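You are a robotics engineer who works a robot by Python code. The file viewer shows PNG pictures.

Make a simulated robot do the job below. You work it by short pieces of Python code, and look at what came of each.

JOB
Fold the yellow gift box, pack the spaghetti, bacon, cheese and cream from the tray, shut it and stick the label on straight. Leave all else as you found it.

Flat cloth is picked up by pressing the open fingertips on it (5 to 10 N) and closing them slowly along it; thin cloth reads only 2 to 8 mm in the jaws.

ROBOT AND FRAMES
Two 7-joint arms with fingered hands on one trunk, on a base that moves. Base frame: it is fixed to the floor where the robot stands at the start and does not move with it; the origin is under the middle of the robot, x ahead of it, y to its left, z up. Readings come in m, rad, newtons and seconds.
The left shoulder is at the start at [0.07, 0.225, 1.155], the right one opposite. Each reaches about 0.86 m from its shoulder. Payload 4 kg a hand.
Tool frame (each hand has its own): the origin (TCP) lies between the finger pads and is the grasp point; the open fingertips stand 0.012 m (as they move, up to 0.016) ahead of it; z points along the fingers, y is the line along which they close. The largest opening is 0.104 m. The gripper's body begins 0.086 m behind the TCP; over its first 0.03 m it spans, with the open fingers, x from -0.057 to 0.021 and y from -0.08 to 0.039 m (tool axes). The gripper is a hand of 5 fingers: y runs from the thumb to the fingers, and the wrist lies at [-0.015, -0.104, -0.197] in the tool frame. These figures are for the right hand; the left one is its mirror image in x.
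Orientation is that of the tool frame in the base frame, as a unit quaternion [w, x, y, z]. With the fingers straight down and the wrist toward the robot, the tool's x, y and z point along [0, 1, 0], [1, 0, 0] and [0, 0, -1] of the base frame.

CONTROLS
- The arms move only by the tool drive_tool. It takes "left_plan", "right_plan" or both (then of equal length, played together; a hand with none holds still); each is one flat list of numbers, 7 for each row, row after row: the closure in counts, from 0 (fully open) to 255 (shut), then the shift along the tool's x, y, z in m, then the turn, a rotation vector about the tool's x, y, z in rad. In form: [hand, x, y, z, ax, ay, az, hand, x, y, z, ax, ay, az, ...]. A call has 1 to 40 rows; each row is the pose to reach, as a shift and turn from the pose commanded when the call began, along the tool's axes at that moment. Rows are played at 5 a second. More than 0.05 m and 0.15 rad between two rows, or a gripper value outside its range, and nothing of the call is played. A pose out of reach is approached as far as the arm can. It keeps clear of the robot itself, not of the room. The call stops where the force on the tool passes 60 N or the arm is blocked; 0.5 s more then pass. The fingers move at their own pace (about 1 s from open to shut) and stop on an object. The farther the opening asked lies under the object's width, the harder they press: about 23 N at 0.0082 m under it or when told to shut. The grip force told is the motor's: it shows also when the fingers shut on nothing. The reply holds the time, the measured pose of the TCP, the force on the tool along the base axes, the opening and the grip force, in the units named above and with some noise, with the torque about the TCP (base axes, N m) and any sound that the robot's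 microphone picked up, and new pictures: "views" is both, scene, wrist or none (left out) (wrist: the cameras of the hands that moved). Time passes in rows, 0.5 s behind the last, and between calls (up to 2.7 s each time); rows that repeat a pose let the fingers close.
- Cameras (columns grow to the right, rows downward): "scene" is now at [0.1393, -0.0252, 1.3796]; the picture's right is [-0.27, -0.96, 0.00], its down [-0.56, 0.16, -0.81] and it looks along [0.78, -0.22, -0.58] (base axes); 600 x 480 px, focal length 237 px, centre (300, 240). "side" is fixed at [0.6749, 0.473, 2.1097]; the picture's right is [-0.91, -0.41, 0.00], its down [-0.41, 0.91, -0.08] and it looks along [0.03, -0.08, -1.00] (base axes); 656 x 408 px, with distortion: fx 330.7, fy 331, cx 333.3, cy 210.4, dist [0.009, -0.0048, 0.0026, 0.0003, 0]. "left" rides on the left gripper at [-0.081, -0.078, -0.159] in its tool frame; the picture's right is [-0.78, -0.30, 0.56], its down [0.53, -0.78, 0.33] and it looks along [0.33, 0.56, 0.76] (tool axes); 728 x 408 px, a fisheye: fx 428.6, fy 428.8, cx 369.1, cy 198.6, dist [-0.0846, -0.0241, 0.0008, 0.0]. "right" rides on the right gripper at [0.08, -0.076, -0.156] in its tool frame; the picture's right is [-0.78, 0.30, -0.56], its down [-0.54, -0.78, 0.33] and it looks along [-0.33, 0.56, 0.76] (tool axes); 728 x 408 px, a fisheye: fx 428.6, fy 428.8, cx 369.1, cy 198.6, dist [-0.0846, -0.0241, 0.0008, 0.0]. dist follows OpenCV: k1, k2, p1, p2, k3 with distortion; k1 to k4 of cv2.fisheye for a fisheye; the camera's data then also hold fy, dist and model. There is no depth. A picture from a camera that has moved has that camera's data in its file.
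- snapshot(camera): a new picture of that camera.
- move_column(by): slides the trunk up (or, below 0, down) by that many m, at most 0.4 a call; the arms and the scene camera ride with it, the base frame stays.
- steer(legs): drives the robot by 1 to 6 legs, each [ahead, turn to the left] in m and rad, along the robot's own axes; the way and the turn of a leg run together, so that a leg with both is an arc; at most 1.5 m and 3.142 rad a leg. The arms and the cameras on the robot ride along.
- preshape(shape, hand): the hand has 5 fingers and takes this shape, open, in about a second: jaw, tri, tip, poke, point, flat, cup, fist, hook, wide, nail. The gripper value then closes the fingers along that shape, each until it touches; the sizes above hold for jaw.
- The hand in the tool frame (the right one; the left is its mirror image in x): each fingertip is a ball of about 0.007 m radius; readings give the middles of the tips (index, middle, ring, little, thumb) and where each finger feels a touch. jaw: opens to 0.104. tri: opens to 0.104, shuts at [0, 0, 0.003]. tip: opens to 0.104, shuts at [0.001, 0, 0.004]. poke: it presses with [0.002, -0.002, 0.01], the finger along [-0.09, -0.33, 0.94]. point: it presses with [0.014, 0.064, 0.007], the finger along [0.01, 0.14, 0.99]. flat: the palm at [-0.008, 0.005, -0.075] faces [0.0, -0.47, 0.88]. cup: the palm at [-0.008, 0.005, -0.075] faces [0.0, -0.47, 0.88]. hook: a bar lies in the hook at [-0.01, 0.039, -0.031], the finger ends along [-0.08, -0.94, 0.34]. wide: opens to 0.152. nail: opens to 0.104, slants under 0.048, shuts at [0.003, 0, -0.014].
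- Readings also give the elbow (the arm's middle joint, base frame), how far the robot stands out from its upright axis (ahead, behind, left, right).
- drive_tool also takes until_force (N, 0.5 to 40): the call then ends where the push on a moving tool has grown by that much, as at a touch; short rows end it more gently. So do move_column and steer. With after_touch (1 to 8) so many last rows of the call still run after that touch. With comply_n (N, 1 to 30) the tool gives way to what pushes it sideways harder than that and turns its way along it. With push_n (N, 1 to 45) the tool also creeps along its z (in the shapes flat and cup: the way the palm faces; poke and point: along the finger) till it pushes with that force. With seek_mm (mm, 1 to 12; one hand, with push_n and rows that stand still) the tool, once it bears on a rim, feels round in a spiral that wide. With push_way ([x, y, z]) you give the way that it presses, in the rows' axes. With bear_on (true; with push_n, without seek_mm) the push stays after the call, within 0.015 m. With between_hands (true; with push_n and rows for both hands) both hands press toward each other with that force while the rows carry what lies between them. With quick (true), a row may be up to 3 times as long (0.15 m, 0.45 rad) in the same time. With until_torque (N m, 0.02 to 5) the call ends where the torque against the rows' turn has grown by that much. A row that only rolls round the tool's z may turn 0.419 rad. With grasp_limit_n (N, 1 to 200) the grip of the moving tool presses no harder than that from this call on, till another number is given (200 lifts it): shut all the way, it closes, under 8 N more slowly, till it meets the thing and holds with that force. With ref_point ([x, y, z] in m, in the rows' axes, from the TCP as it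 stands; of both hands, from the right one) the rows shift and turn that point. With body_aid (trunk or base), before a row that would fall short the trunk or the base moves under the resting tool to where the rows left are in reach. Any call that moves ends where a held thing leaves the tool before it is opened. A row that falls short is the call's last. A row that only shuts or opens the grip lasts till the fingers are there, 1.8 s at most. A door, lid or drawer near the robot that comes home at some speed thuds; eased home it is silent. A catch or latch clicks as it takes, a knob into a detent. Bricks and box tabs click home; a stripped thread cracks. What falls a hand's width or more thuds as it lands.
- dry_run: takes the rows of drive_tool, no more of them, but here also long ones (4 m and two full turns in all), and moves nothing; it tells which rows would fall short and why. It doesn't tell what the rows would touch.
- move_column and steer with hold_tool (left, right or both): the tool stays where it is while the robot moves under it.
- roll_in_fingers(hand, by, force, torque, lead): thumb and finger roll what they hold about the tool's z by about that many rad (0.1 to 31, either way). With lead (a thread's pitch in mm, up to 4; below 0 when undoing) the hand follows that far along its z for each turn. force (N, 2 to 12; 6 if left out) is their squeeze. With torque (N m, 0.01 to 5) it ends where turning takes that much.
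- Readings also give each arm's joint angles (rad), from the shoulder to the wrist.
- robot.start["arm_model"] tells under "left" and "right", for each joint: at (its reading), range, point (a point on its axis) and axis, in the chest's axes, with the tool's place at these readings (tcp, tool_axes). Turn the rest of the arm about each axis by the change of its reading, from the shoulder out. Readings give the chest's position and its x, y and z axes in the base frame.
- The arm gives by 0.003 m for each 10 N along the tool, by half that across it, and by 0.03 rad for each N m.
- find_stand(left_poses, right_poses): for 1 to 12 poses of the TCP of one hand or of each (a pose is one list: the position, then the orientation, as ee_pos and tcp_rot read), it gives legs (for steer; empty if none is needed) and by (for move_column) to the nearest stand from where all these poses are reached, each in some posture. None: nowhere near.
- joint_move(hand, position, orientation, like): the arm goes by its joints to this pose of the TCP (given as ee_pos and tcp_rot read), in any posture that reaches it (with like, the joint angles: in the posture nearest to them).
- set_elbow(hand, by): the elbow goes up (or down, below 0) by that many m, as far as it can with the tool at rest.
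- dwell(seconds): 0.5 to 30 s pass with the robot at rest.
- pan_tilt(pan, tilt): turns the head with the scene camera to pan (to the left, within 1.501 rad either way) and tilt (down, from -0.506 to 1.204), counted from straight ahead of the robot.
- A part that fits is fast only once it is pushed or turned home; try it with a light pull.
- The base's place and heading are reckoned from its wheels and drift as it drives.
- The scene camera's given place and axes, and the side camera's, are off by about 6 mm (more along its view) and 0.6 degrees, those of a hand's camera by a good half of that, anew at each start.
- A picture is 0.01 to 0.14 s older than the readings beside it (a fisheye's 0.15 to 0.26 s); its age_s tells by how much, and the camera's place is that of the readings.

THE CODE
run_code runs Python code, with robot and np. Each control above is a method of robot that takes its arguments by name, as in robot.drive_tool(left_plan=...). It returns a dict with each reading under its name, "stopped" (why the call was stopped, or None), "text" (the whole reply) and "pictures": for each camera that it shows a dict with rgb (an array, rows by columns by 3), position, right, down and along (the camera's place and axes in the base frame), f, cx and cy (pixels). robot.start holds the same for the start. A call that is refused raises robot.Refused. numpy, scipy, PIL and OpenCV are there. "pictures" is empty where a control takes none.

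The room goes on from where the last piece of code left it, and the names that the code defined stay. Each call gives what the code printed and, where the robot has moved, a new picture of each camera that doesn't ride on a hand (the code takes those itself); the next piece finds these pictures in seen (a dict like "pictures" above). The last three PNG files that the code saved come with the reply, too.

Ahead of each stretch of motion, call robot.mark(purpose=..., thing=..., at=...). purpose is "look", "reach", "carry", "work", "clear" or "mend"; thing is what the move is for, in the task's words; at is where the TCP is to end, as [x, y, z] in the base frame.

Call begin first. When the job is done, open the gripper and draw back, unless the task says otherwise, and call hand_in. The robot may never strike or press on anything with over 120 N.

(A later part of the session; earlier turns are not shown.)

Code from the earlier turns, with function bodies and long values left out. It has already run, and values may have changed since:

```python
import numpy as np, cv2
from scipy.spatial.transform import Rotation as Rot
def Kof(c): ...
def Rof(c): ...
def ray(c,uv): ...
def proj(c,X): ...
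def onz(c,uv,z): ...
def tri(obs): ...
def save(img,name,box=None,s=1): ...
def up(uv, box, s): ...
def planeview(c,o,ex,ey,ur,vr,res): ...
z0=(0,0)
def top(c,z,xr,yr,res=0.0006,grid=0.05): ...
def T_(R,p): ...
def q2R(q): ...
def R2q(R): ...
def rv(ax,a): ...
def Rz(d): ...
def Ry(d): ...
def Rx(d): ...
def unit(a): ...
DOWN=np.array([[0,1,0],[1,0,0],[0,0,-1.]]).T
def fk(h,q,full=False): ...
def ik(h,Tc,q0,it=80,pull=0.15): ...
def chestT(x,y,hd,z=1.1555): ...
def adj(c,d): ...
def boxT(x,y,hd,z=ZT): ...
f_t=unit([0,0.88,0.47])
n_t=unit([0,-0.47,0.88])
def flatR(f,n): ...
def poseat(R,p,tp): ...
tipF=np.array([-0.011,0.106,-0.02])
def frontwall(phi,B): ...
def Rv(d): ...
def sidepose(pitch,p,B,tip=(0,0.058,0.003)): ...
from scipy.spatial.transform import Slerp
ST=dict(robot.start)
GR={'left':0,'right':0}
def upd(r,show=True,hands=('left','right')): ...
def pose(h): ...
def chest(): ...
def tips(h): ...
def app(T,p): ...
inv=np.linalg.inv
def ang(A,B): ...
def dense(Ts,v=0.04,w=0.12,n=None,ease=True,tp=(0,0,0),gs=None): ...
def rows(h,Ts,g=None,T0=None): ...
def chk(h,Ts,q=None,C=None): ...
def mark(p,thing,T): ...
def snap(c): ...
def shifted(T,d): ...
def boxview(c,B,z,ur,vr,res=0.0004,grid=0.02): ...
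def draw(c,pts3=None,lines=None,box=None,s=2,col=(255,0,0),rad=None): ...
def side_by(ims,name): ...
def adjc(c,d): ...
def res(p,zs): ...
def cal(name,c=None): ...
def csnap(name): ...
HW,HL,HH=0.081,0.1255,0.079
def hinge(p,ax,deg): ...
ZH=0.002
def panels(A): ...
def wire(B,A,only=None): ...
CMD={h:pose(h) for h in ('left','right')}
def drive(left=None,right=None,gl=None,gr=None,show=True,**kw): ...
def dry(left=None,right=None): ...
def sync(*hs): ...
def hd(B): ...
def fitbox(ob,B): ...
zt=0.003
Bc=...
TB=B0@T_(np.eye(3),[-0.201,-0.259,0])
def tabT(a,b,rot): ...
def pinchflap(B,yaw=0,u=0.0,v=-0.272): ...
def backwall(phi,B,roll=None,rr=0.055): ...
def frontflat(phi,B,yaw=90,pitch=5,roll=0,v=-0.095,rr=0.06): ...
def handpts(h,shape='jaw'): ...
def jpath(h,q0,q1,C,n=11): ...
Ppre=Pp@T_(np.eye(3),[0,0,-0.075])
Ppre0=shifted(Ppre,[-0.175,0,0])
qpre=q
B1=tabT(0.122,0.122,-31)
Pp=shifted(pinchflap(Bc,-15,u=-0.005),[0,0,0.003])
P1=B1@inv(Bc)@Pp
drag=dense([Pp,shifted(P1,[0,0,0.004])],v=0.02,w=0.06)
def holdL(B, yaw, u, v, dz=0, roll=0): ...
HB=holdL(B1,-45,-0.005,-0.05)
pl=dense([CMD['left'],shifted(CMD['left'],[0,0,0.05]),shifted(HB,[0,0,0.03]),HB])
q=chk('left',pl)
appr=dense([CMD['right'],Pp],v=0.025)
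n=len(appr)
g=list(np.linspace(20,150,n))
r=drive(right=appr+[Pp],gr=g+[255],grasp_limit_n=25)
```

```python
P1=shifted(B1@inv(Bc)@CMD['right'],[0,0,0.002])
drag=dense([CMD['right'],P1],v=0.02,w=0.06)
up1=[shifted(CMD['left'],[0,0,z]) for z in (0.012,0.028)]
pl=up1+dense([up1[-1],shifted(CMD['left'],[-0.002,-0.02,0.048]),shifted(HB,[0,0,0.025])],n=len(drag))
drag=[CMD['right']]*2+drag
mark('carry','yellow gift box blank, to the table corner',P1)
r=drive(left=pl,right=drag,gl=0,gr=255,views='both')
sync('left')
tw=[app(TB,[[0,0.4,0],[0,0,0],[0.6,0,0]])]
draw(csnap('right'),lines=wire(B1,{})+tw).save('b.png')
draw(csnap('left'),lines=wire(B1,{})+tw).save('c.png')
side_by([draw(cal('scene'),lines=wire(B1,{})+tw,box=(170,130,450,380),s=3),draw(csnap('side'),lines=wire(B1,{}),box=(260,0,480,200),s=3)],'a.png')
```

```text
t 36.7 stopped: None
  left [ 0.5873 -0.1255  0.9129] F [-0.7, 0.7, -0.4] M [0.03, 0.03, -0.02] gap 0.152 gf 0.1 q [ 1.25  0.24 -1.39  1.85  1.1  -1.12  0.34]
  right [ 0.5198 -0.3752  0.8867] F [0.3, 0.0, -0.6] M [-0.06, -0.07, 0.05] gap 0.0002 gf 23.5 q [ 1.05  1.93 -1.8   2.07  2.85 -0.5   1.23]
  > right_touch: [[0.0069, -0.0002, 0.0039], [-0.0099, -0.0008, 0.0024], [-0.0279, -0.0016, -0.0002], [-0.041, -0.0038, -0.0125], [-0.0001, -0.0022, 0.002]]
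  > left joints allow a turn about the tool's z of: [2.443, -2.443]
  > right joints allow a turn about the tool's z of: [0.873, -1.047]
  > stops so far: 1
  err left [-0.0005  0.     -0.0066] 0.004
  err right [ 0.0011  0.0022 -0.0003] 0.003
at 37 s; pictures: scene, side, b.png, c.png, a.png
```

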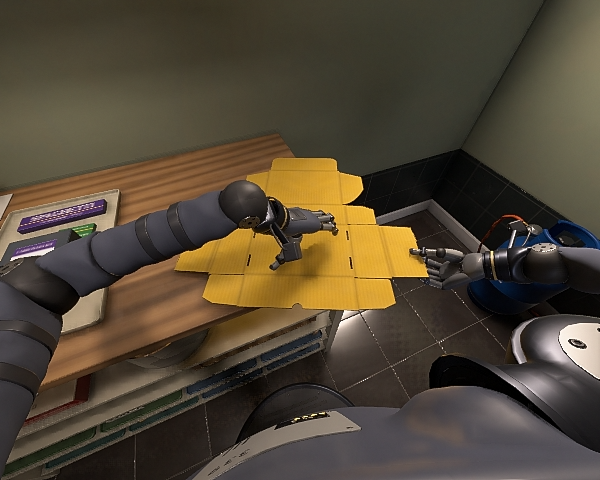

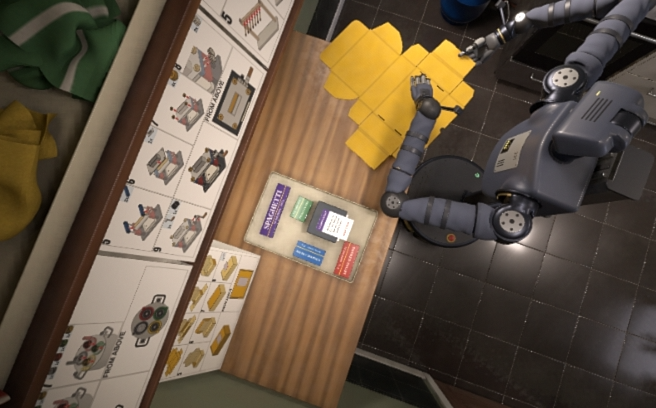

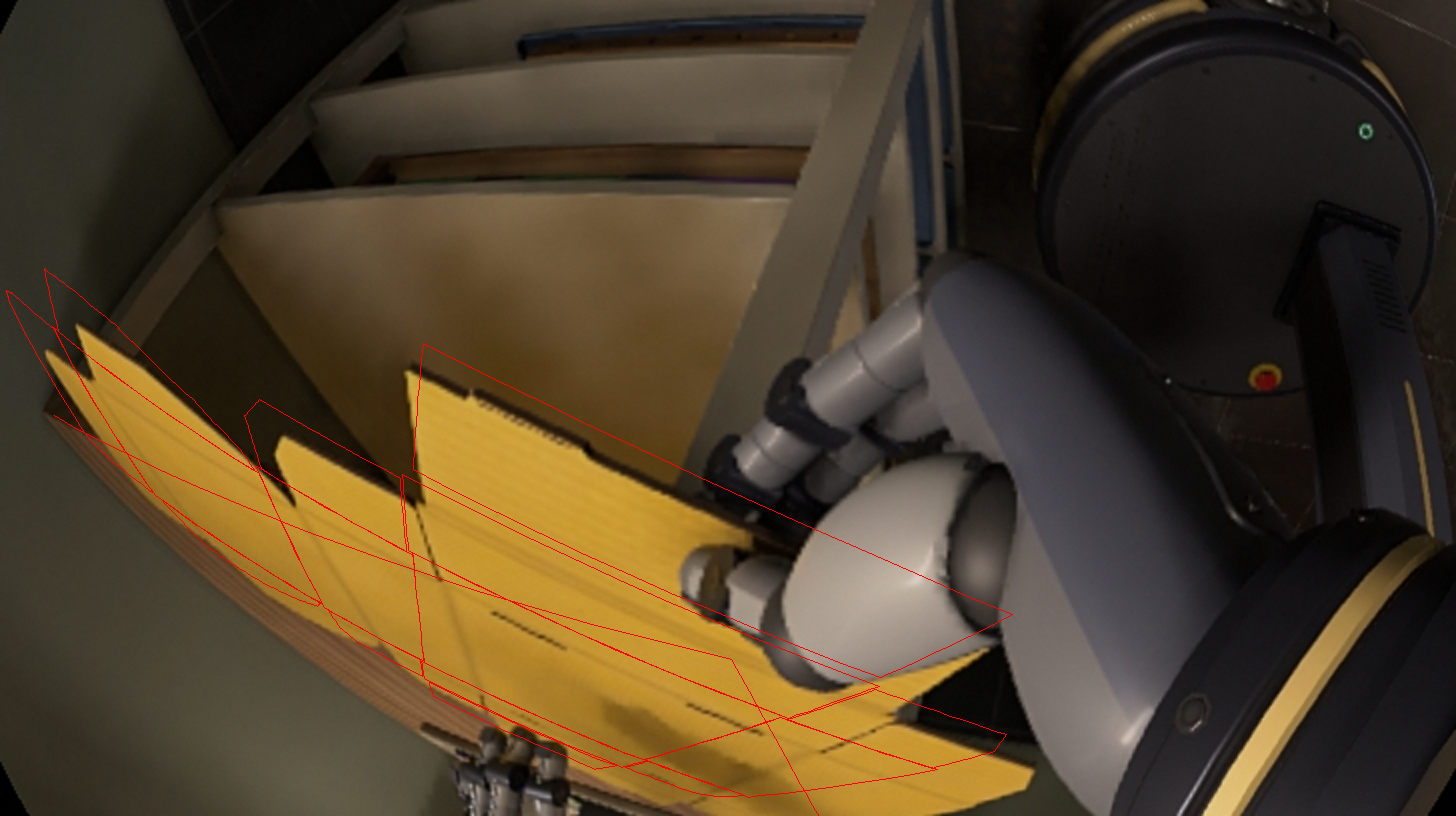

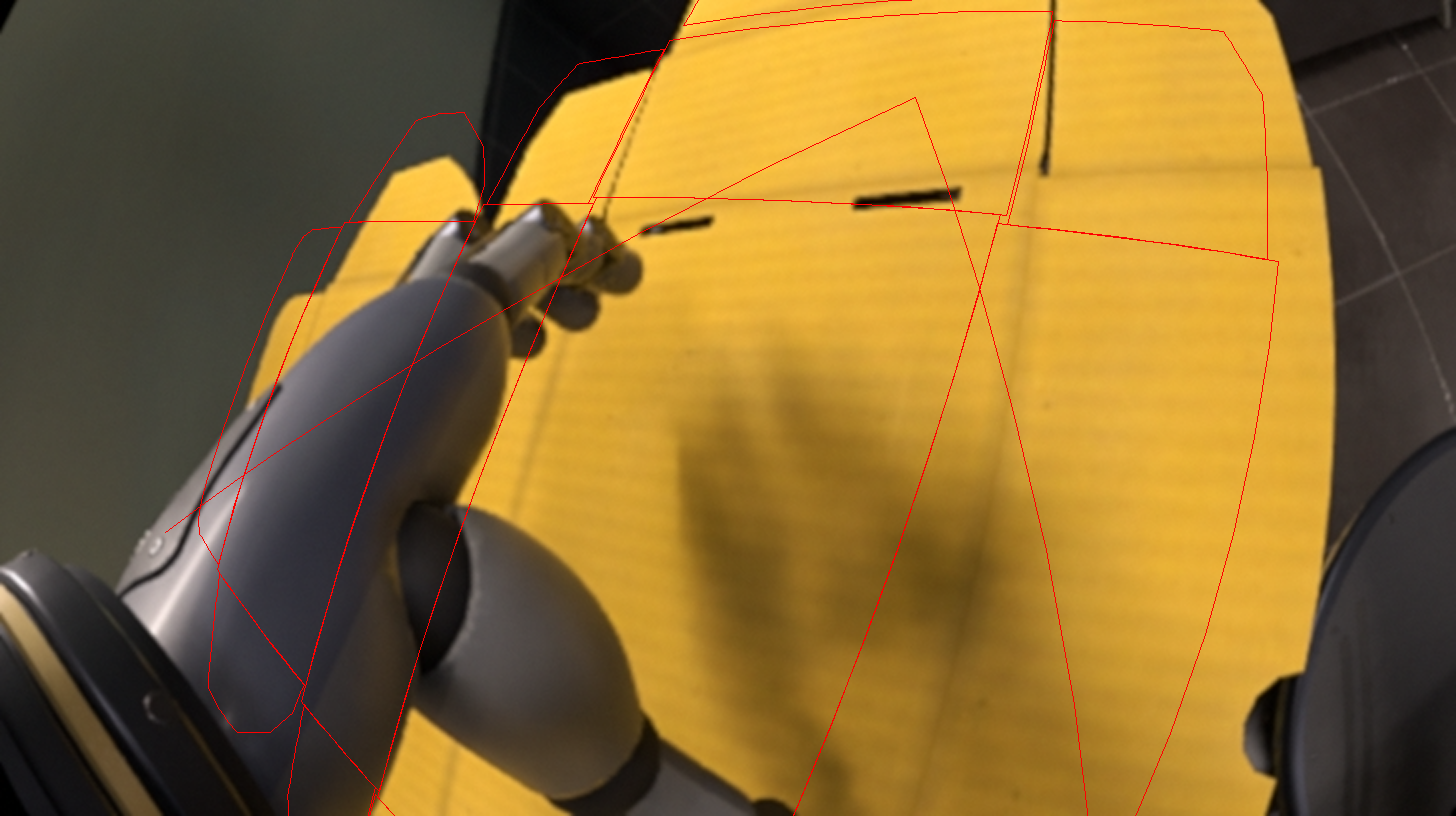

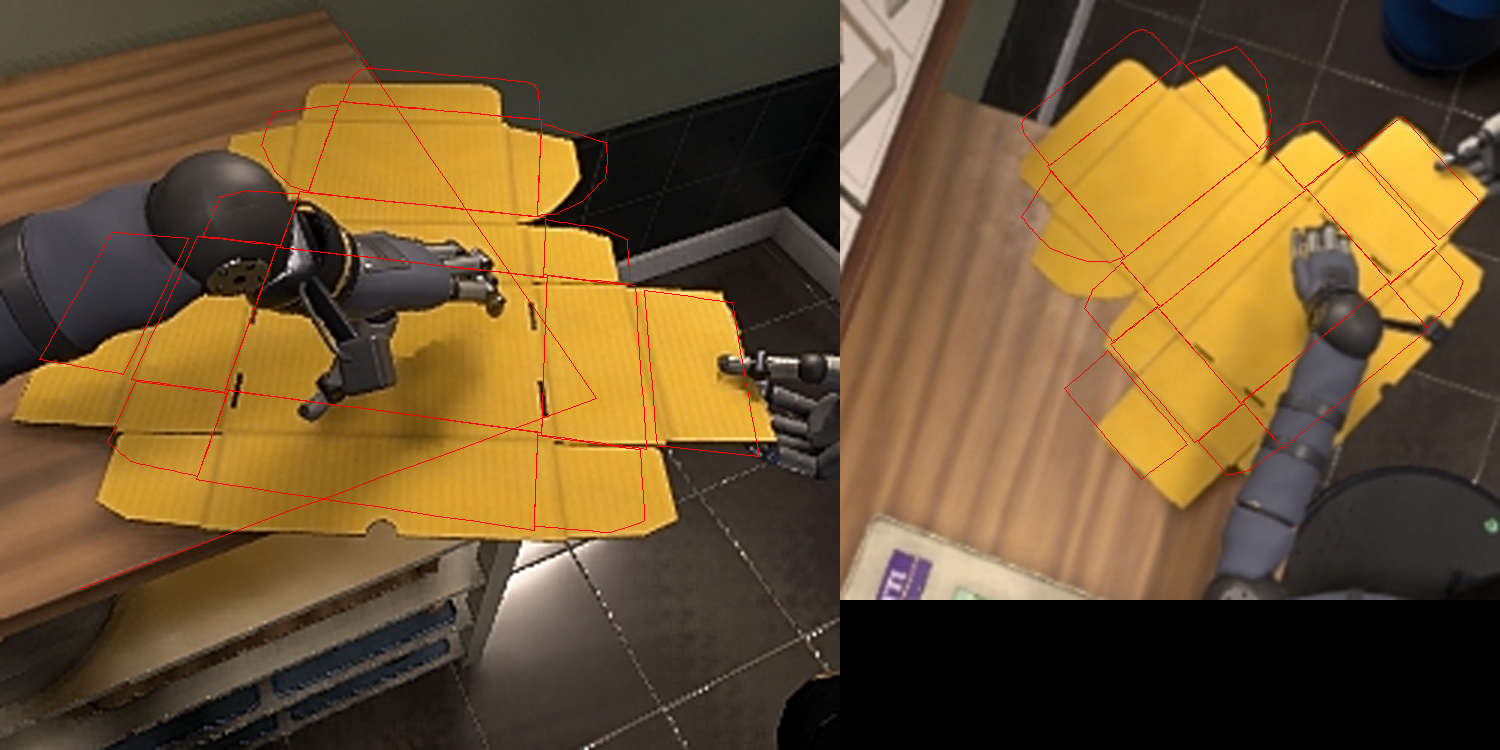

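```python
cs,cl,cr=cal('scene'),cal('left'),cal('right')
sbx=(170,130)
for nme,o in dict(slotRN=[(cl,up((906,198),z0,2)),(cr,up((724,720),z0,2)),(cs,up((543,399),sbx,3))],slotRF=[(cl,up((677,226),z0,2)),(cr,up((528,630),z0,2)),(cs,up((532,316),sbx,3))]).items(): print(nme,*tri(o))
Bc=fitbox([(cs,(0.043,-0.119,zt),up((532,316),sbx,3)),(cs,(-0.043,-0.119,zt),up((543,399),sbx,3)),(cs,(-0.043,0.119,zt),up((237,390),sbx,3)),(cs,(-0.149,0,zt),up((380,519),sbx,3)),(cs,(-0.076,0.286,zt),up((15,419),sbx,3))],B1)
Bl=fitbox([(cl,(0.043,-0.119,zt),up((677,226),z0,2)),(cl,(-0.043,-0.119,zt),up((906,198),z0,2)),(cl,(-0.083,-0.1245,zt),up((1045,174),z0,2)),(cl,(-0.16,-0.1225,zt),up((1321,167),z0,2)),(cl,(-0.149,0,zt),up((1244,728),z0,2))],B1)
print(app(inv(TB)@Bc,[[0,0,0],[0.081,-0.1225,0],[0.123,-0.10,0],[0.14,-0.1,0],[0.16,-0.1,0],[-0.14,-0.1,0],[-0.081,-0.12,0],[-0.081,0,0]]))
print(ST['right_elbow'],ST['left_elbow'])
```

```text
slotRN [ 0.5377 -0.2211  0.8925] [array([ 0.7, -1.4]), array([-0.8, -0.2]), array([-0.3,  0.1])]
slotRF [ 0.6189 -0.2493  0.8873] [array([-0.5, -1.1]), array([-1.1,  0. ]), array([-0.2,  0.5])]
box [  0.6238  -0.1246 -19.5925] res [-0.7 -0.3 -1.4  0.1  0.6 -0.1  0.4  0.9  1.  -0.2]
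box [  0.619   -0.126  -18.9927] res [  0.4  -1.1   3.    3.5   1.4   4.2  -3.5  12.4  -0.4 -12.5]
[[ 0.1029  0.1348  0.    ]
 [ 0.1264 -0.0101  0.    ]
 [ 0.174  -0.0069  0.    ]
 [ 0.1895 -0.0139  0.    ]
 [ 0.2077 -0.0221  0.    ]
 [-0.0658  0.1011  0.    ]
 [-0.0203  0.0587  0.    ]
 [ 0.029   0.1681  0.    ]]
[0.1466, -0.539, 1.2014] [0.5434, 0.2842, 1.0599]
at 37 s; pictures: none, as the robot has not moved
```

```python
d=TB[:3,:3]@[0.005,-0.02,0]
Bc2=shifted(Bc,d)
P2=shifted(CMD['right'],d+[0,0,-0.003])
HB=holdL(Bc2,-45,-0.005,-0.04)
mark('carry','yellow gift box blank, to the table corner',P2)
r=drive(right=dense([CMD['right'],P2],n=4),left=dense([CMD['left'],shifted(HB,[0,0,0.014])],n=4),gr=255,gl=0)
mark('reach','floor of the yellow gift box',HB)
r=upd(robot.preshape(shape='jaw',hand='left'),hands=('left',))
pl=dense([CMD['left'],shifted(HB,[0,0,0.001])],v=0.006,ease=False); pl+= [pl[-1]]*3
r=drive(left=pl,push_n=15,bear_on=True)
print(app(inv(Bc2),tips('left')))
draw(csnap('left'),lines=wire(Bc2,{})+tw).save('c.png')
side_by([draw(csnap('scene'),lines=wire(Bc2,{})+tw,box=(170,130,450,380),s=3),draw(csnap('side'),lines=wire(Bc2,{}),box=(260,0,480,200),s=3)],'a.png')
```

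```text
t 38.0 stopped: None
  left [ 0.5764 -0.1308  0.9058] F [0.2, 0.8, 0.3] M [0.01, -0.01, -0.01] gap 0.152 gf 0.1 q [ 1.23  0.22 -1.41  1.9   0.96 -1.17  0.52]
  right [ 0.5265 -0.3958  0.8834] F [-0.6, 0.4, -0.5] M [-0.04, -0.1, 0.07] gap 0.0002 gf 23.0 q [ 1.21  1.92 -1.92  1.99  2.78 -0.57  1.28]
  > right_touch: [[0.0068, -0.0004, 0.0036], [-0.0098, -0.0013, 0.0029], [-0.0284, -0.0021, -0.0011], [-0.0411, -0.0018, -0.0123], [0.0004, -0.0033, 0.0024]]
  > left joints allow a turn about the tool's z of: [2.443, -2.269]
  > right joints allow a turn about the tool's z of: [0.873, -1.222]
  > stops so far: 1
  err left [-0.0004  0.0003 -0.0027] 0.005
  err right [ 0.0012  0.0011 -0.0006] 0.003
t 38.9 stopped: None
  left [ 0.5767 -0.1305  0.9061] F [0.2, -0.3, 0.6] M [0.03, 0.0, -0.01] gap 0.104 gf 0.0 q [ 1.23  0.22 -1.41  1.9   0.97 -1.17  0.52]
  > right_touch: [[0.0067, -0.0006, 0.0038], [-0.0101, -0.0012, 0.0027], [-0.0268, -0.0025, -0.0009], [-0.0414, -0.0019, -0.013], [-0.0001, -0.0035, 0.0016]]
  > stops so far: 1
t 40.6 stopped: None
  left [ 0.5768 -0.1327  0.8917] F [-2.1, 2.5, 15.1] M [-0.3, -0.25, -0.07] gap 0.1011 gf 0.1 q [ 1.2   0.22 -1.43  1.9   0.91 -1.14  0.53]
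  > left_mean force: [-1.19, 2.12, 17.76]
  > left_still pressing with: 15
  > left_touch: [-, [0.0089, 0.0618, 0.0106], -, -, [0.0005, -0.0602, 0.0072]]
  > right_mean force: [1.97, -1.01, -0.81]
  > right_touch: [[0.0058, -0.0008, 0.0018], [-0.0119, -0.0012, 0.0031], [-0.0264, -0.0005, 0.001], [-0.0414, -0.001, -0.0134], [-0.0008, -0.0036, 0.0023]]
  > left joints allow a turn about the tool's z of: [2.443, -2.269]
  > stops so far: 1
[[-0.0172 -0.0534  0.01  ]
 [-0.0056 -0.0399  0.0093]
 [ 0.0084 -0.0305  0.0133]
 [ 0.0132 -0.0158  0.0307]
 [-0.0971  0.0353  0.0067]]
at 41 s; pictures: scene, side, c.png, a.png
```

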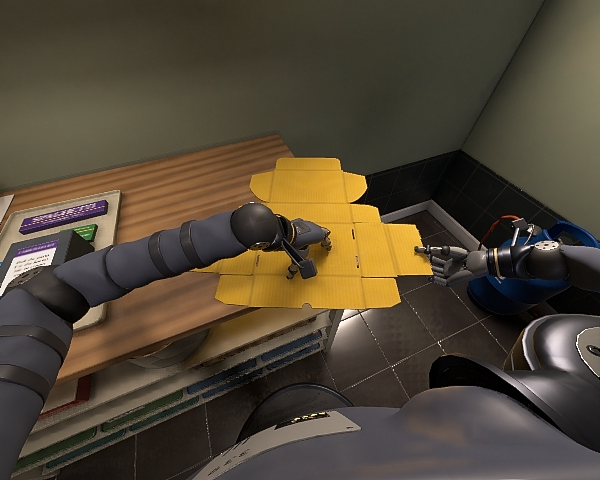

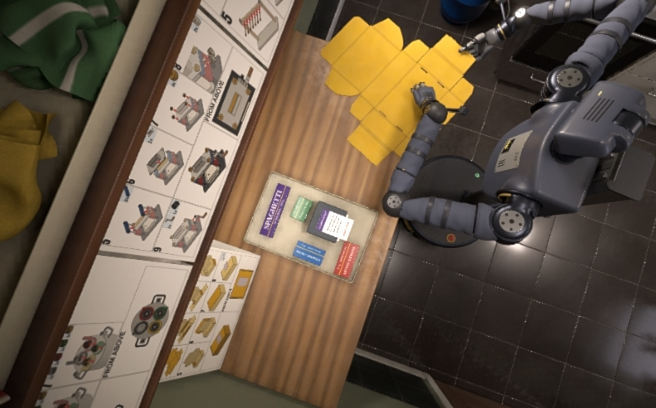

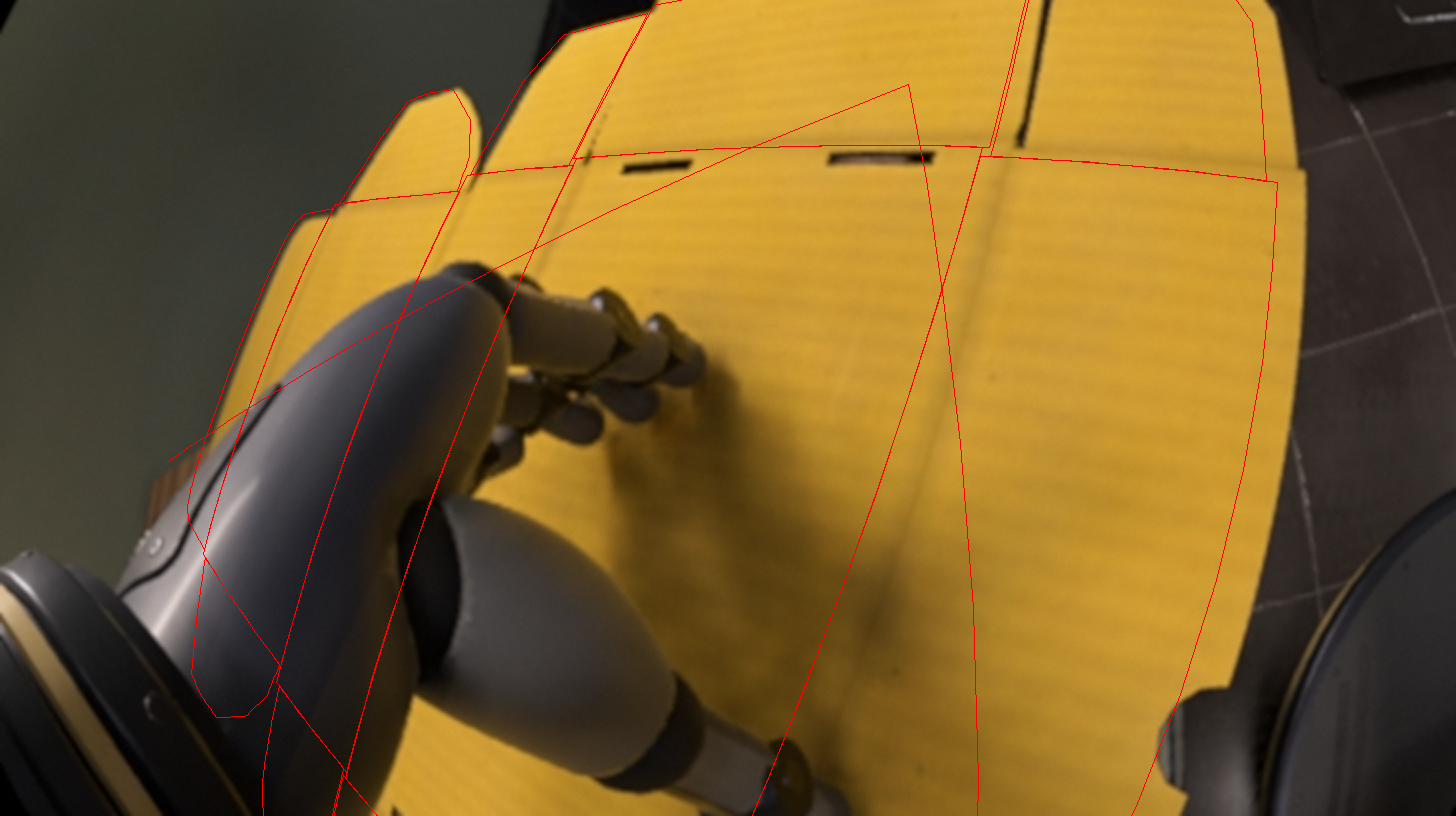

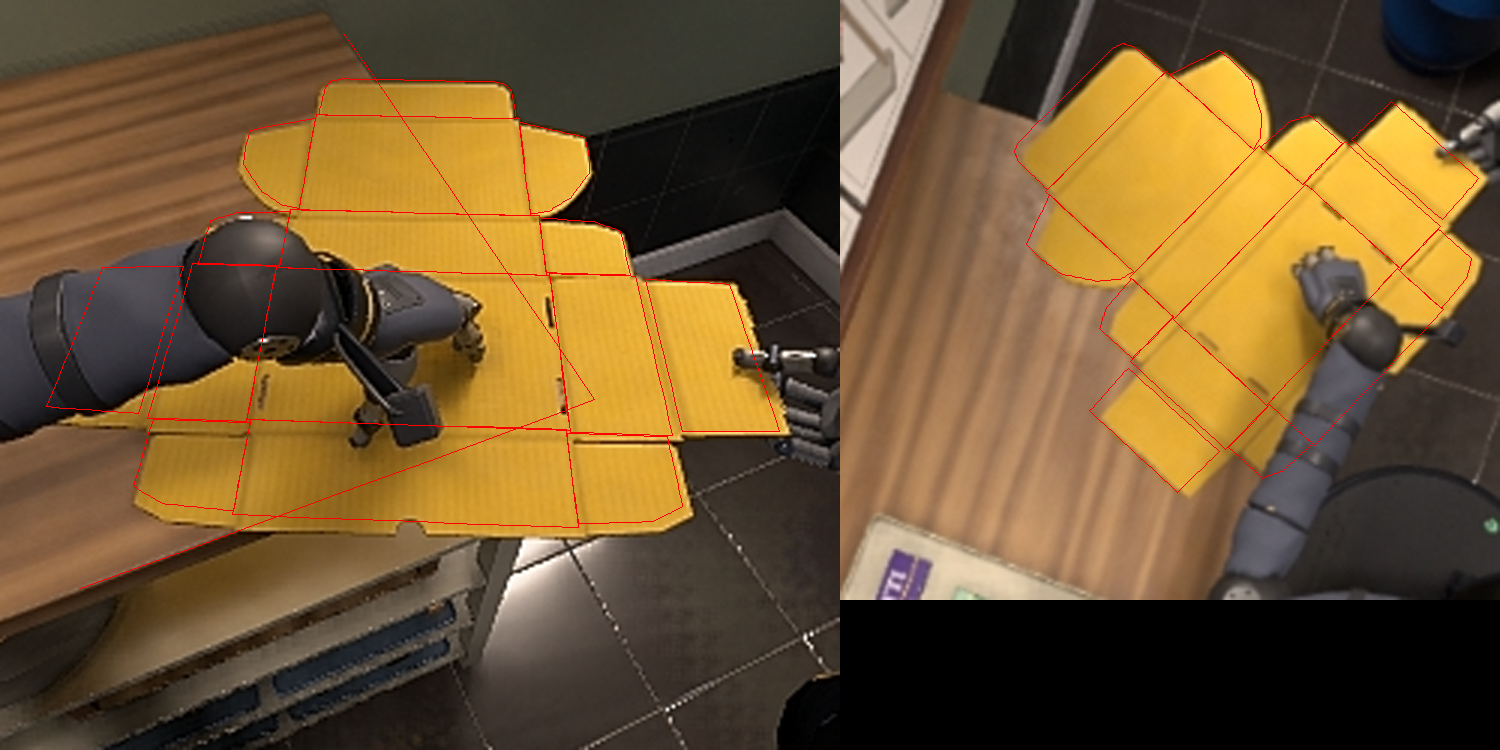

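```python
cl=cal('left')
Bc=fitbox([(cl,(0.043,-0.119,zt),up((657,166),z0,2)),(cl,(-0.043,-0.119,zt),up((881,159),z0,2)),(cl,(-0.083,-0.1245,zt),up((1021,147),z0,2)),(cl,(-0.16,-0.1225,zt),up((1306,169),z0,2)),(cl,(-0.149,0,zt),up((1160,752),z0,2))],Bc2)
print(app(inv(TB)@Bc,[[0,0,0],[0.081,-0.1225,0],[0.123,-0.10,0],[0.14,-0.1,0],[0.16,-0.1,0],[-0.14,-0.1,0],[-0.081,-0.12,0],[-0.081,0,0]]))
Tb0=backwall(0,Bc,15)
Rb=inv(Bc)@CMD['right']; print(Rb, inv(Bc)@Tb0)
W1=CMD['right']@T_(np.eye(3),[0,0,-0.03])
W2=T_(Slerp([0,1],Rot.from_matrix([W1[:3,:3],Tb0[:3,:3]]))(0.45).as_matrix(),app(Bc,[0.10,-0.33,-0.03]))
pth,g=dense([CMD['right'],W1,W2],v=0.03,gs=[255,120,0])
pth=[CMD['right']]+pth; g=[170]+[min(x,150) for x in g]
q=chk('right',pth); dry(right=pth+[shifted(Tb0,[0,0,-0.03])])
```

```text
box [  0.6206  -0.1407 -19.0071] res [-1.4  0.8 -0.9  1.1 -0.1 -0.3  2.7  5.3 -0.2 -5.3]
[[ 0.0984  0.119   0.    ]
 [ 0.1234 -0.0257  0.    ]
 [ 0.1709 -0.0219  0.    ]
 [ 0.1865 -0.0288  0.    ]
 [ 0.2048 -0.0368  0.    ]
 [-0.07    0.0836  0.    ]
 [-0.024   0.0416  0.    ]
 [ 0.0242  0.1515  0.    ]]
[[ 0.9249  0.      0.3801 -0.0067]
 [-0.3801  0.      0.9249 -0.2732]
 [ 0.     -1.      0.      0.0035]
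 [ 0.      0.      0.      1.    ]] [[ 0.9659  0.1219 -0.2283  0.1291]
 [ 0.      0.8821  0.4711 -0.1841]
 [ 0.2588 -0.4551  0.852   0.0601]
 [ 0.      0.      0.      1.    ]]
margins 0.18 0.25 0.29 0.24 0.08 -0.06 -0.0 -0.08 -0.11 q [ 2.97  2.39 -2.57  0.9   2.   -1.77  1.3 ]
dry: right hand would fall short: row 8, 9, 10 (row 8: joint 1, 3 at its end (1 is at the shoulder); short by 0.026 m and 0.07 rad; another posture of the arm reaches the last pose; with body_aid the robot looks for a place from which the rows are in reach)
right fingertips at the last pose, as now bent (base frame): [[0.69, -0.353, 0.913], [0.675, -0.348, 0.909], [0.66, -0.344, 0.903], [0.648, -0.347, 0.887], [0.68, -0.361, 0.916]]
at 41 s; pictures: scene, side
```

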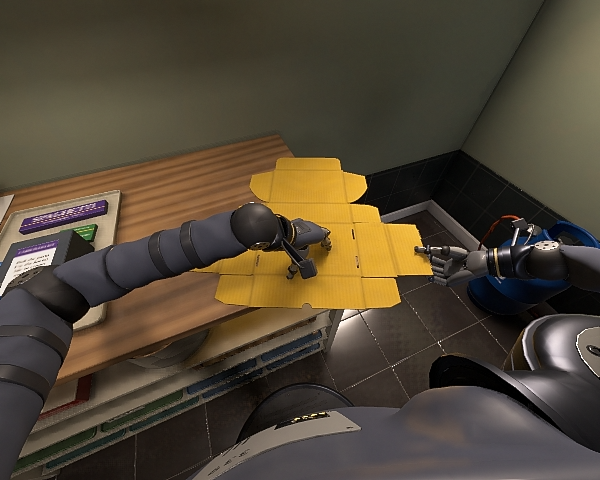

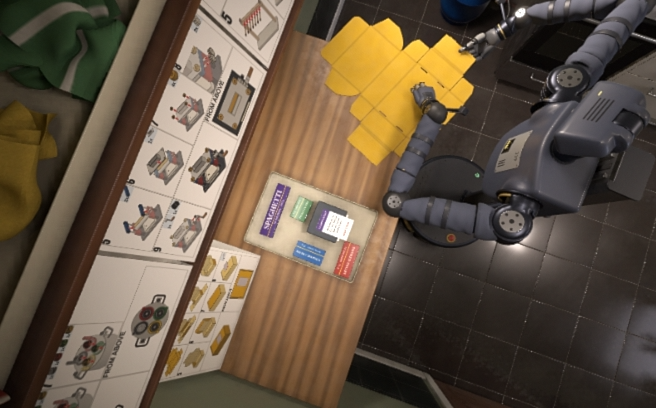

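```python
def backwall(phi,B,roll=None,rr=0.058,vv=-0.1,yaw=0,tip=None):
    a=np.radians(phi); r=np.array([np.cos(a),0,np.sin(a)]); n=np.array([-np.sin(a),0,np.cos(a)])
    b=np.radians(phi if roll is None else roll); nh=np.array([-np.sin(b),0,np.cos(b)])
    f=np.array([0,1.,0])*np.cos(np.radians(yaw))+nh*np.sin(np.radians(yaw))
    return B@poseat(flatR(f,nh),np.array([HW,vv,ZH])+rr*r-0.009*n,tipF if tip is None else tip)
for dz in (0,-0.05):
  C=shifted(chest(),[0,0,dz])
  for yaw in (0,-8):
    q=np.array([0.4,0.3,0.2,1.04,2.5,-1.49,1.37])
    for p,ro in ((-25,10),(0,10),(30,35),(60,60),(90,90),(122,118)):
        q,e,m=ik('right',inv(C)@backwall(p,Bc,ro,yaw=yaw),q); print(dz,yaw,p,q.round(2),round(e,4),round(m,2))
print(ST['right_joint angles'])
```

```text
0 0 -25 [ 0.49  0.47  0.25  0.61  2.2  -1.97  1.19] 0.0 0.04
0 0 0 [ 0.5   0.48  0.27  0.69  2.21 -1.93  1.26] 0.0 0.07
0 0 30 [ 0.54  0.56  0.1   0.72  2.3  -2.01  0.87] 0.0 0.0
0 0 60 [ 0.49  0.66 -0.05  0.9   2.37 -1.98  0.49] 0.0 0.02
0 0 90 [ 0.4   0.81 -0.16  1.14  2.37 -1.88 -0.01] 0.0 0.13
0 0 122 [ 0.23  0.91 -0.11  1.38  2.29 -1.72 -0.45] 0.0 0.29
0 -8 -25 [ 0.39  0.51  0.23  0.87  2.2  -1.82  1.29] 0.0 0.19
0 -8 0 [ 0.41  0.51  0.25  0.91  2.2  -1.8   1.35] 0.0 0.21
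0 -8 30 [ 0.4   0.58  0.16  1.    2.26 -1.83  0.98] 0.0 0.18
0 -8 60 [ 0.33  0.66  0.1   1.15  2.31 -1.81  0.59] 0.0 0.19
0 -8 90 [ 0.21  0.76  0.07  1.32  2.3  -1.75  0.08] 0.0 0.26
0 -8 122 [ 0.06  0.81  0.1   1.48  2.23 -1.64 -0.41] 0.0 0.36
-0.05 0 -25 [ 0.41  0.47  0.31  0.89  2.26 -1.86  1.38] 0.0 0.14
-0.05 0 0 [ 0.44  0.47  0.33  0.93  2.25 -1.84  1.45] 0.0 0.17
-0.05 0 30 [ 0.5   0.56  0.18  0.93  2.33 -1.92  1.05] 0.0 0.08
-0.05 0 60 [ 0.48  0.67  0.04  1.06  2.4  -1.93  0.65] 0.0 0.07
-0.05 0 90 [ 0.41  0.83 -0.07  1.25  2.4  -1.86  0.14] 0.0 0.15
-0.05 0 122 [ 0.24  0.94 -0.03  1.46  2.32 -1.72 -0.32] 0.0 0.29
-0.05 -8 -25 [ 0.35  0.51  0.29  1.06  2.22 -1.75  1.45] 0.0 0.26
-0.05 -8 0 [ 0.39  0.52  0.3   1.09  2.22 -1.74  1.51] 0.0 0.27
-0.05 -8 30 [ 0.39  0.59  0.23  1.15  2.28 -1.78  1.13] 0.0 0.22
-0.05 -8 60 [ 0.34  0.67  0.17  1.27  2.32 -1.78  0.74] 0.0 0.23
-0.05 -8 90 [ 0.23  0.77  0.14  1.42  2.32 -1.73  0.22] 0.0 0.27
-0.05 -8 122 [ 0.08  0.84  0.17  1.57  2.26 -1.64 -0.27] 0.0 0.37
[1.208, 1.916, -1.918, 1.986, 2.777, -0.567, 1.281]
at 41 s; pictures: none, as the robot has not moved
```

```python
def backwall(phi,B,roll=None,rr=0.058,vv=-0.1,yaw=0,dip=0,tip=None):
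    a=np.radians(phi); r=np.array([np.cos(a),0,np.sin(a)]); n=np.array([-np.sin(a),0,np.cos(a)])
    b=np.radians(phi if roll is None else roll); nh=np.array([-np.sin(b),0,np.cos(b)]); rh=np.array([np.cos(b),0,np.sin(b)])
    f=np.array([0,1.,0])+nh*np.tan(np.radians(yaw))-rh*np.tan(np.radians(dip))
    return B@poseat(flatR(f,nh),np.array([HW,vv,ZH])+rr*r-0.009*n,tipF if tip is None else tip)
C=chest()
for yaw,dips in ((-5,(0,0,0,0,0,0)),(-5,(0,0,0,10,15,15)),(-5,(0,0,-8,-8,0,0))):
    q=np.array([0.4,0.3,0.2,1.04,2.5,-1.49,1.37]); o=[]
    for (p,ro),dp in zip(((-25,5),(0,5),(30,30),(60,60),(90,90),(122,120)),dips):
        q,e,m=ik('right',inv(C)@backwall(p,Bc,ro,yaw=yaw,dip=dp),q); o.append(round(m if e<0.002 else -e,2))
    print(yaw,dips,*o)
for dz in (0,0.08):
  for yaw in (75,90):
    q=np.array([0.,1.0,-0.3,2.2,0.4,-0.6,0.5]); 
    for phi,ro in ((0,0),(60,30),(130,50)):
        q,e,m=ik('right',inv(shifted(C,[0,0,dz]))@frontflat(phi,Bc,yaw,5,ro),q,60); print('front',dz,yaw,phi,q.round(2),round(m if e<0.002 else -e,2))
  q=np.array([0.4,1.0,-0.5,1.8,1.5,-1.2,0.8])
  for pit,p in ((55,(0,-0.26,-0.02)),(35,(0,-0.135,0.14)),(0,(0,-0.1,0.035))):
        q,e,m=ik('right',inv(shifted(C,[0,0,dz]))@sidepose(pit,p,Bc),q,40); print('side',dz,pit,q.round(2),round(m if e<0.002 else -e,2))
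```

```text
-5 (0, 0, 0, 0, 0, 0) 0.16 0.19 0.13 0.13 0.21 0.34
-5 (0, 0, 0, 10, 15, 15) 0.16 0.19 0.13 0.12 0.31 0.52
-5 (0, 0, -8, -8, 0, 0) 0.16 0.19 0.22 0.14 0.21 0.34
front 0 75 0 [-0.83  0.29  0.64  2.35 -1.52  1.3   1.87] 0.17
front 0 75 60 [-0.78  0.72  0.69  2.35 -1.25  1.36  2.59] 0.16
front 0 75 130 [-0.73  1.25  0.49  2.05 -0.84  1.19  2.67] 0.33
front 0 90 0 [-0.22  1.82 -0.86  2.2   0.31  0.53  0.4 ] 0.32
front 0 90 60 [-0.23  1.89 -0.65  2.12  0.01  0.84  1.31] 0.39
front 0 90 130 [-0.82  1.89  0.    1.81  0.04  1.15  1.7 ] 0.33
side 0 55 [-0.1   0.74  0.38  1.08  2.29 -1.85 -1.77] 0.16
side 0 35 [-0.11  0.91  0.47  1.9   2.13 -1.43 -1.02] 0.57
side 0 0 [ 0.28  1.27 -0.24  2.06  1.75 -1.25 -0.72] 0.45
front 0.08 75 0 [-1.15  1.27  0.07  2.12 -0.05  0.31  0.56] -0.01
front 0.08 75 60 [-0.8   0.72  0.47  2.2  -1.34  1.23  2.37] 0.32
front 0.08 75 130 [-0.43  1.51 -0.21  1.91 -0.55  0.91  2.22] 0.6
front 0.08 90 0 [-0.33  1.52 -0.75  1.99 -0.03  0.51  0.59] 0.52
front 0.08 90 60 [-0.08  1.57 -0.79  1.96 -0.33  0.83  1.48] 0.56
front 0.08 90 130 [ 0.26  1.34 -0.88  1.64 -0.48  1.22  2.  ] 0.79
side 0.08 55 [ 0.1   0.71  0.19  0.68  2.18 -1.95 -2.06] 0.06
side 0.08 35 [-0.18  0.83  0.39  1.82  2.07 -1.42 -1.23] 0.59
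side 0.08 0 [ 0.11  1.13 -0.22  1.99  1.59 -1.2  -0.83] 0.52
at 41 s; pictures: none, as the robot has not moved
```

```python
W1=CMD['right']@T_(np.eye(3),[0.015,0.004,-0.05])
pth=[CMD['right']]+dense([CMD['right'],W1],n=4); g=[190,150,110,70,40]
mark('clear','right flap of the yellow gift box',W1)
r=drive(right=pth,gr=g)
r=upd(robot.preshape(shape='flat',hand='right'),hands=('right',)); GR['right']=0
ft=np.array(ST['right_fingertips']); print(ft); print('f,n coords',np.c_[ft[:,0],ft@f_t,ft@n_t], 'palm',np.array([-0.008,0.005,-0.075])@np.array([f_t,n_t]).T)
draw(csnap('right'),tips('right'),rad=0.007).save('b.png')
draw(csnap('scene'),tips('right'),box=(400,200,580,320),s=7,rad=0.007).save('a.png')
```

```text
t 43.8 stopped: None
  right [ 0.5035 -0.442   0.8808] F [0.5, -0.5, 0.7] M [0.01, 0.01, 0.0] gap 0.0869 gf 0.0 q [ 1.4   2.   -2.03  1.86  2.68 -0.76  1.32]
  > left_still pressing with: 15
  > left_touch: [-, [0.0094, 0.0618, 0.0122], -, -, [-0.0034, -0.0644, 0.008]]
  > right joints allow a turn about the tool's z of: [0.873, -1.222]
  > stops so far: 1
  err right [0.     0.0023 0.0008] 0.004
t 44.7 stopped: None
  right [ 0.5038 -0.4424  0.8808] F [-0.2, -0.1, -0.1] M [0.0, 0.0, 0.01] gap 0.0961 gf 0.0 q [ 1.4   2.   -2.03  1.86  2.68 -0.76  1.32]
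  > left_still pressing with: 15
  > left_touch: [-, [0.0094, 0.0622, 0.0114], -, -, [-0.0042, -0.064, 0.0082]]
  > stops so far: 1
[[ 0.0125  0.0939 -0.0224]
 [-0.0117  0.1013 -0.0139]
 [-0.0319  0.0959 -0.0217]
 [-0.0523  0.0713 -0.0326]
 [ 0.0496  0.0512 -0.0444]]
f,n coords [[ 0.0125  0.0723 -0.064 ]
 [-0.0117  0.0828 -0.06  ]
 [-0.0319  0.0744 -0.0643]
 [-0.0523  0.0475 -0.0623]
 [ 0.0496  0.0242 -0.0633]] palm [-0.0309 -0.0685]
at 46 s; pictures: scene, side, b.png, a.png
```

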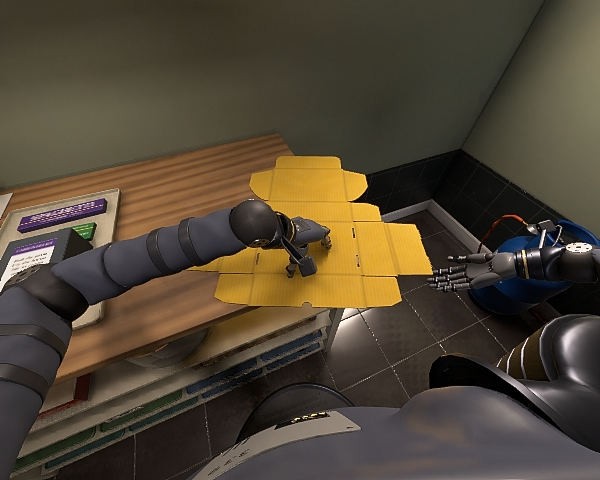

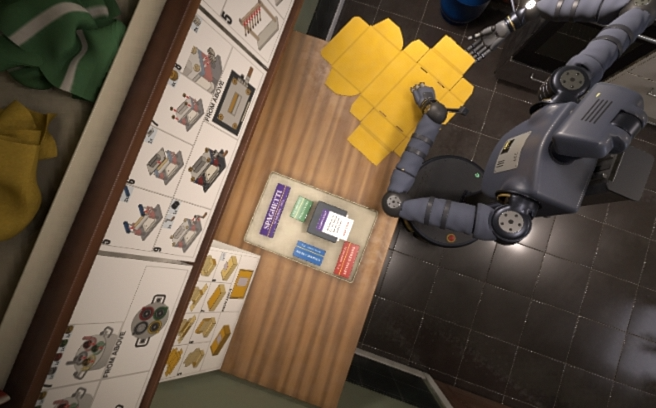

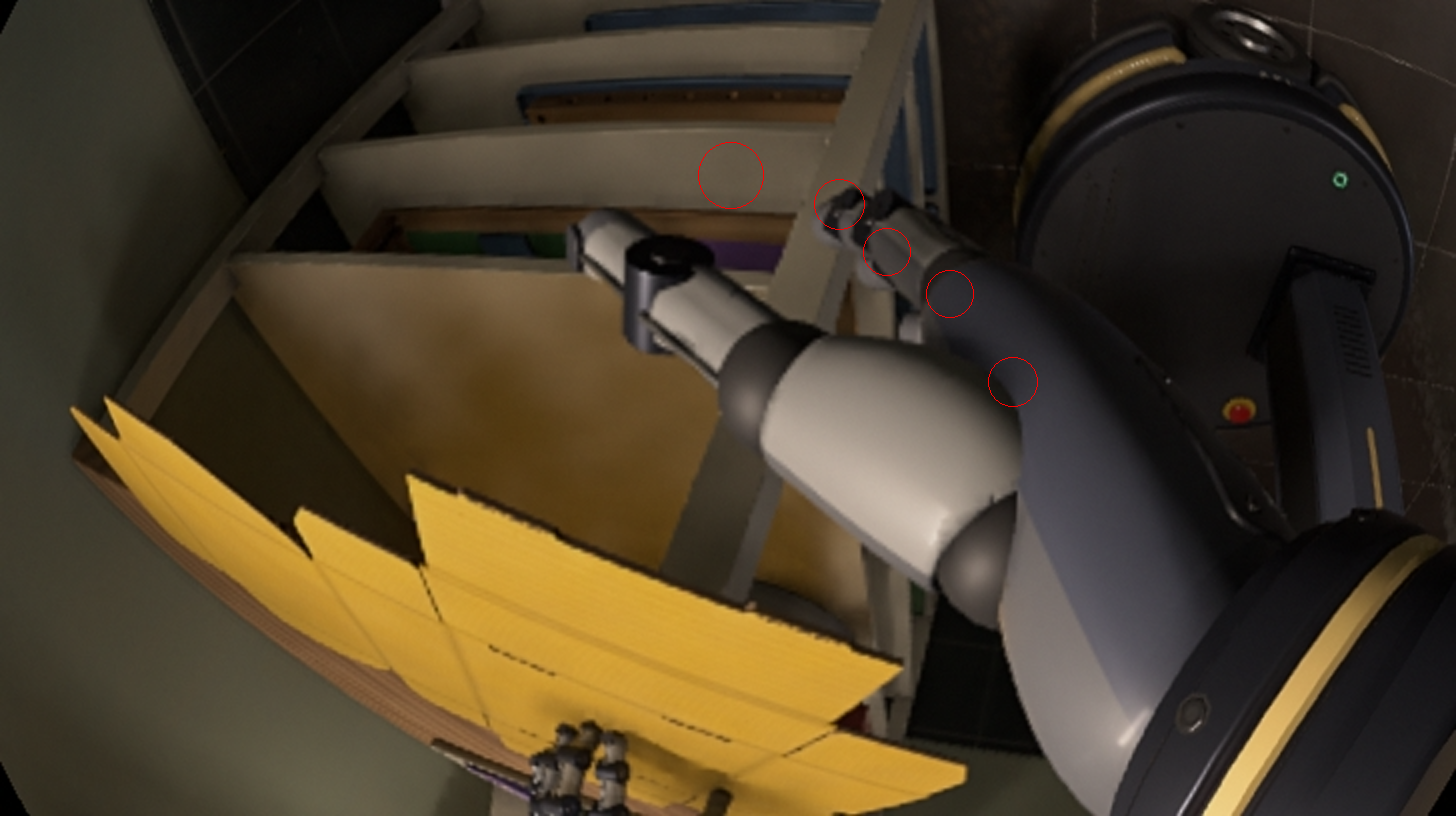

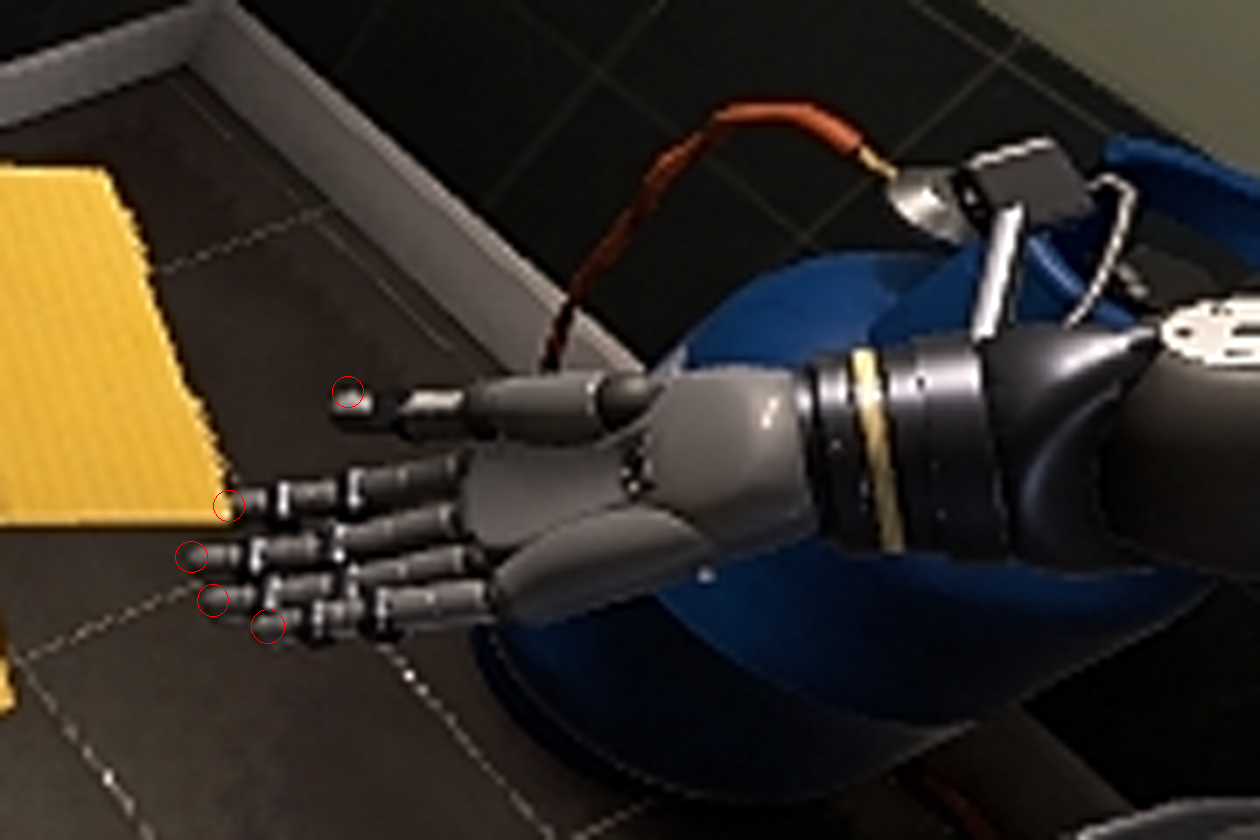

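```python
tipF=np.array([-0.0117,0.1013,-0.0139])
sync('right')
Tpre=shifted(backwall(0,Bc,5,rr=0.066,vv=-0.16,yaw=-5),[0,0,-0.04])
q,e,m=ik('right',inv(chest())@Tpre,[0.4,0.5,0.25,0.9,2.2,-1.8,1.35]); print(q,e,m); qpre=q
q0=np.array(ST['right_joint angles'])
for s in np.linspace(0,1,11):
    T,pp,_=fk('right',q0*(1-s)+q*s,True); X=app(inv(Bc)@chest()@T,np.r_[ST['right_fingertips'],[[0,0.005,-0.075],[0.08,-0.076,-0.156]]])
    print(round(s,1),X[1].round(3),X[4].round(3),X[5].round(3),X[6].round(3),'elbow',app(chest(),pp[3]).round(2))
```

```text
[ 0.6372  0.5923  0.2565  0.303   2.0412 -2.0071  1.1491] 0.04525681056900191 0.0
0.0 [-0.028 -0.331 -0.1  ] [ 0.017 -0.383 -0.05 ] [-0.041 -0.392 -0.004] [ 0.002 -0.498  0.077] elbow [ 0.11 -0.53  1.16]
0.1 [ 0.043 -0.346 -0.067] [ 0.089 -0.385 -0.007] [ 0.028 -0.399  0.033] [ 0.076 -0.489  0.128] elbow [ 0.16 -0.55  1.17]
0.2 [ 0.109 -0.339 -0.028] [ 0.153 -0.369  0.038] [ 0.09  -0.39   0.073] [ 0.139 -0.468  0.178] elbow [ 0.21 -0.55  1.16]
0.3 [ 0.164 -0.32   0.01 ] [ 0.205 -0.345  0.08 ] [ 0.142 -0.372  0.11 ] [ 0.19  -0.444  0.22 ] elbow [ 0.25 -0.55  1.15]
0.4 [ 0.205 -0.296  0.043] [ 0.244 -0.32   0.114] [ 0.182 -0.353  0.139] [ 0.228 -0.426  0.249] elbow [ 0.29 -0.55  1.13]
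0.5 [ 0.233 -0.273  0.064] [ 0.27  -0.3    0.135] [ 0.209 -0.339  0.155] [ 0.256 -0.417  0.261] elbow [ 0.33 -0.54  1.11]
0.6 [ 0.246 -0.253  0.069] [ 0.285 -0.287  0.136] [ 0.226 -0.329  0.152] [ 0.276 -0.417  0.248] elbow [ 0.36 -0.52  1.08]
0.7 [ 0.246 -0.235  0.057] [ 0.289 -0.278  0.116] [ 0.231 -0.324  0.128] [ 0.288 -0.424  0.208] elbow [ 0.38 -0.5   1.05]
0.8 [ 0.232 -0.216  0.028] [ 0.28  -0.268  0.075] [ 0.224 -0.317  0.083] [ 0.288 -0.428  0.139] elbow [ 0.4  -0.47  1.02]
0.9 [ 0.202 -0.192 -0.011] [ 0.255 -0.251  0.018] [ 0.201 -0.302  0.022] [ 0.272 -0.42   0.046] elbow [ 0.41 -0.44  0.98]
1.0 [ 0.156 -0.16  -0.052] [ 0.213 -0.222 -0.044] [ 0.161 -0.274 -0.046] [ 0.235 -0.392 -0.06 ] elbow [ 0.41 -0.41  0.95]
at 46 s; pictures: none, as the robot has not moved
```

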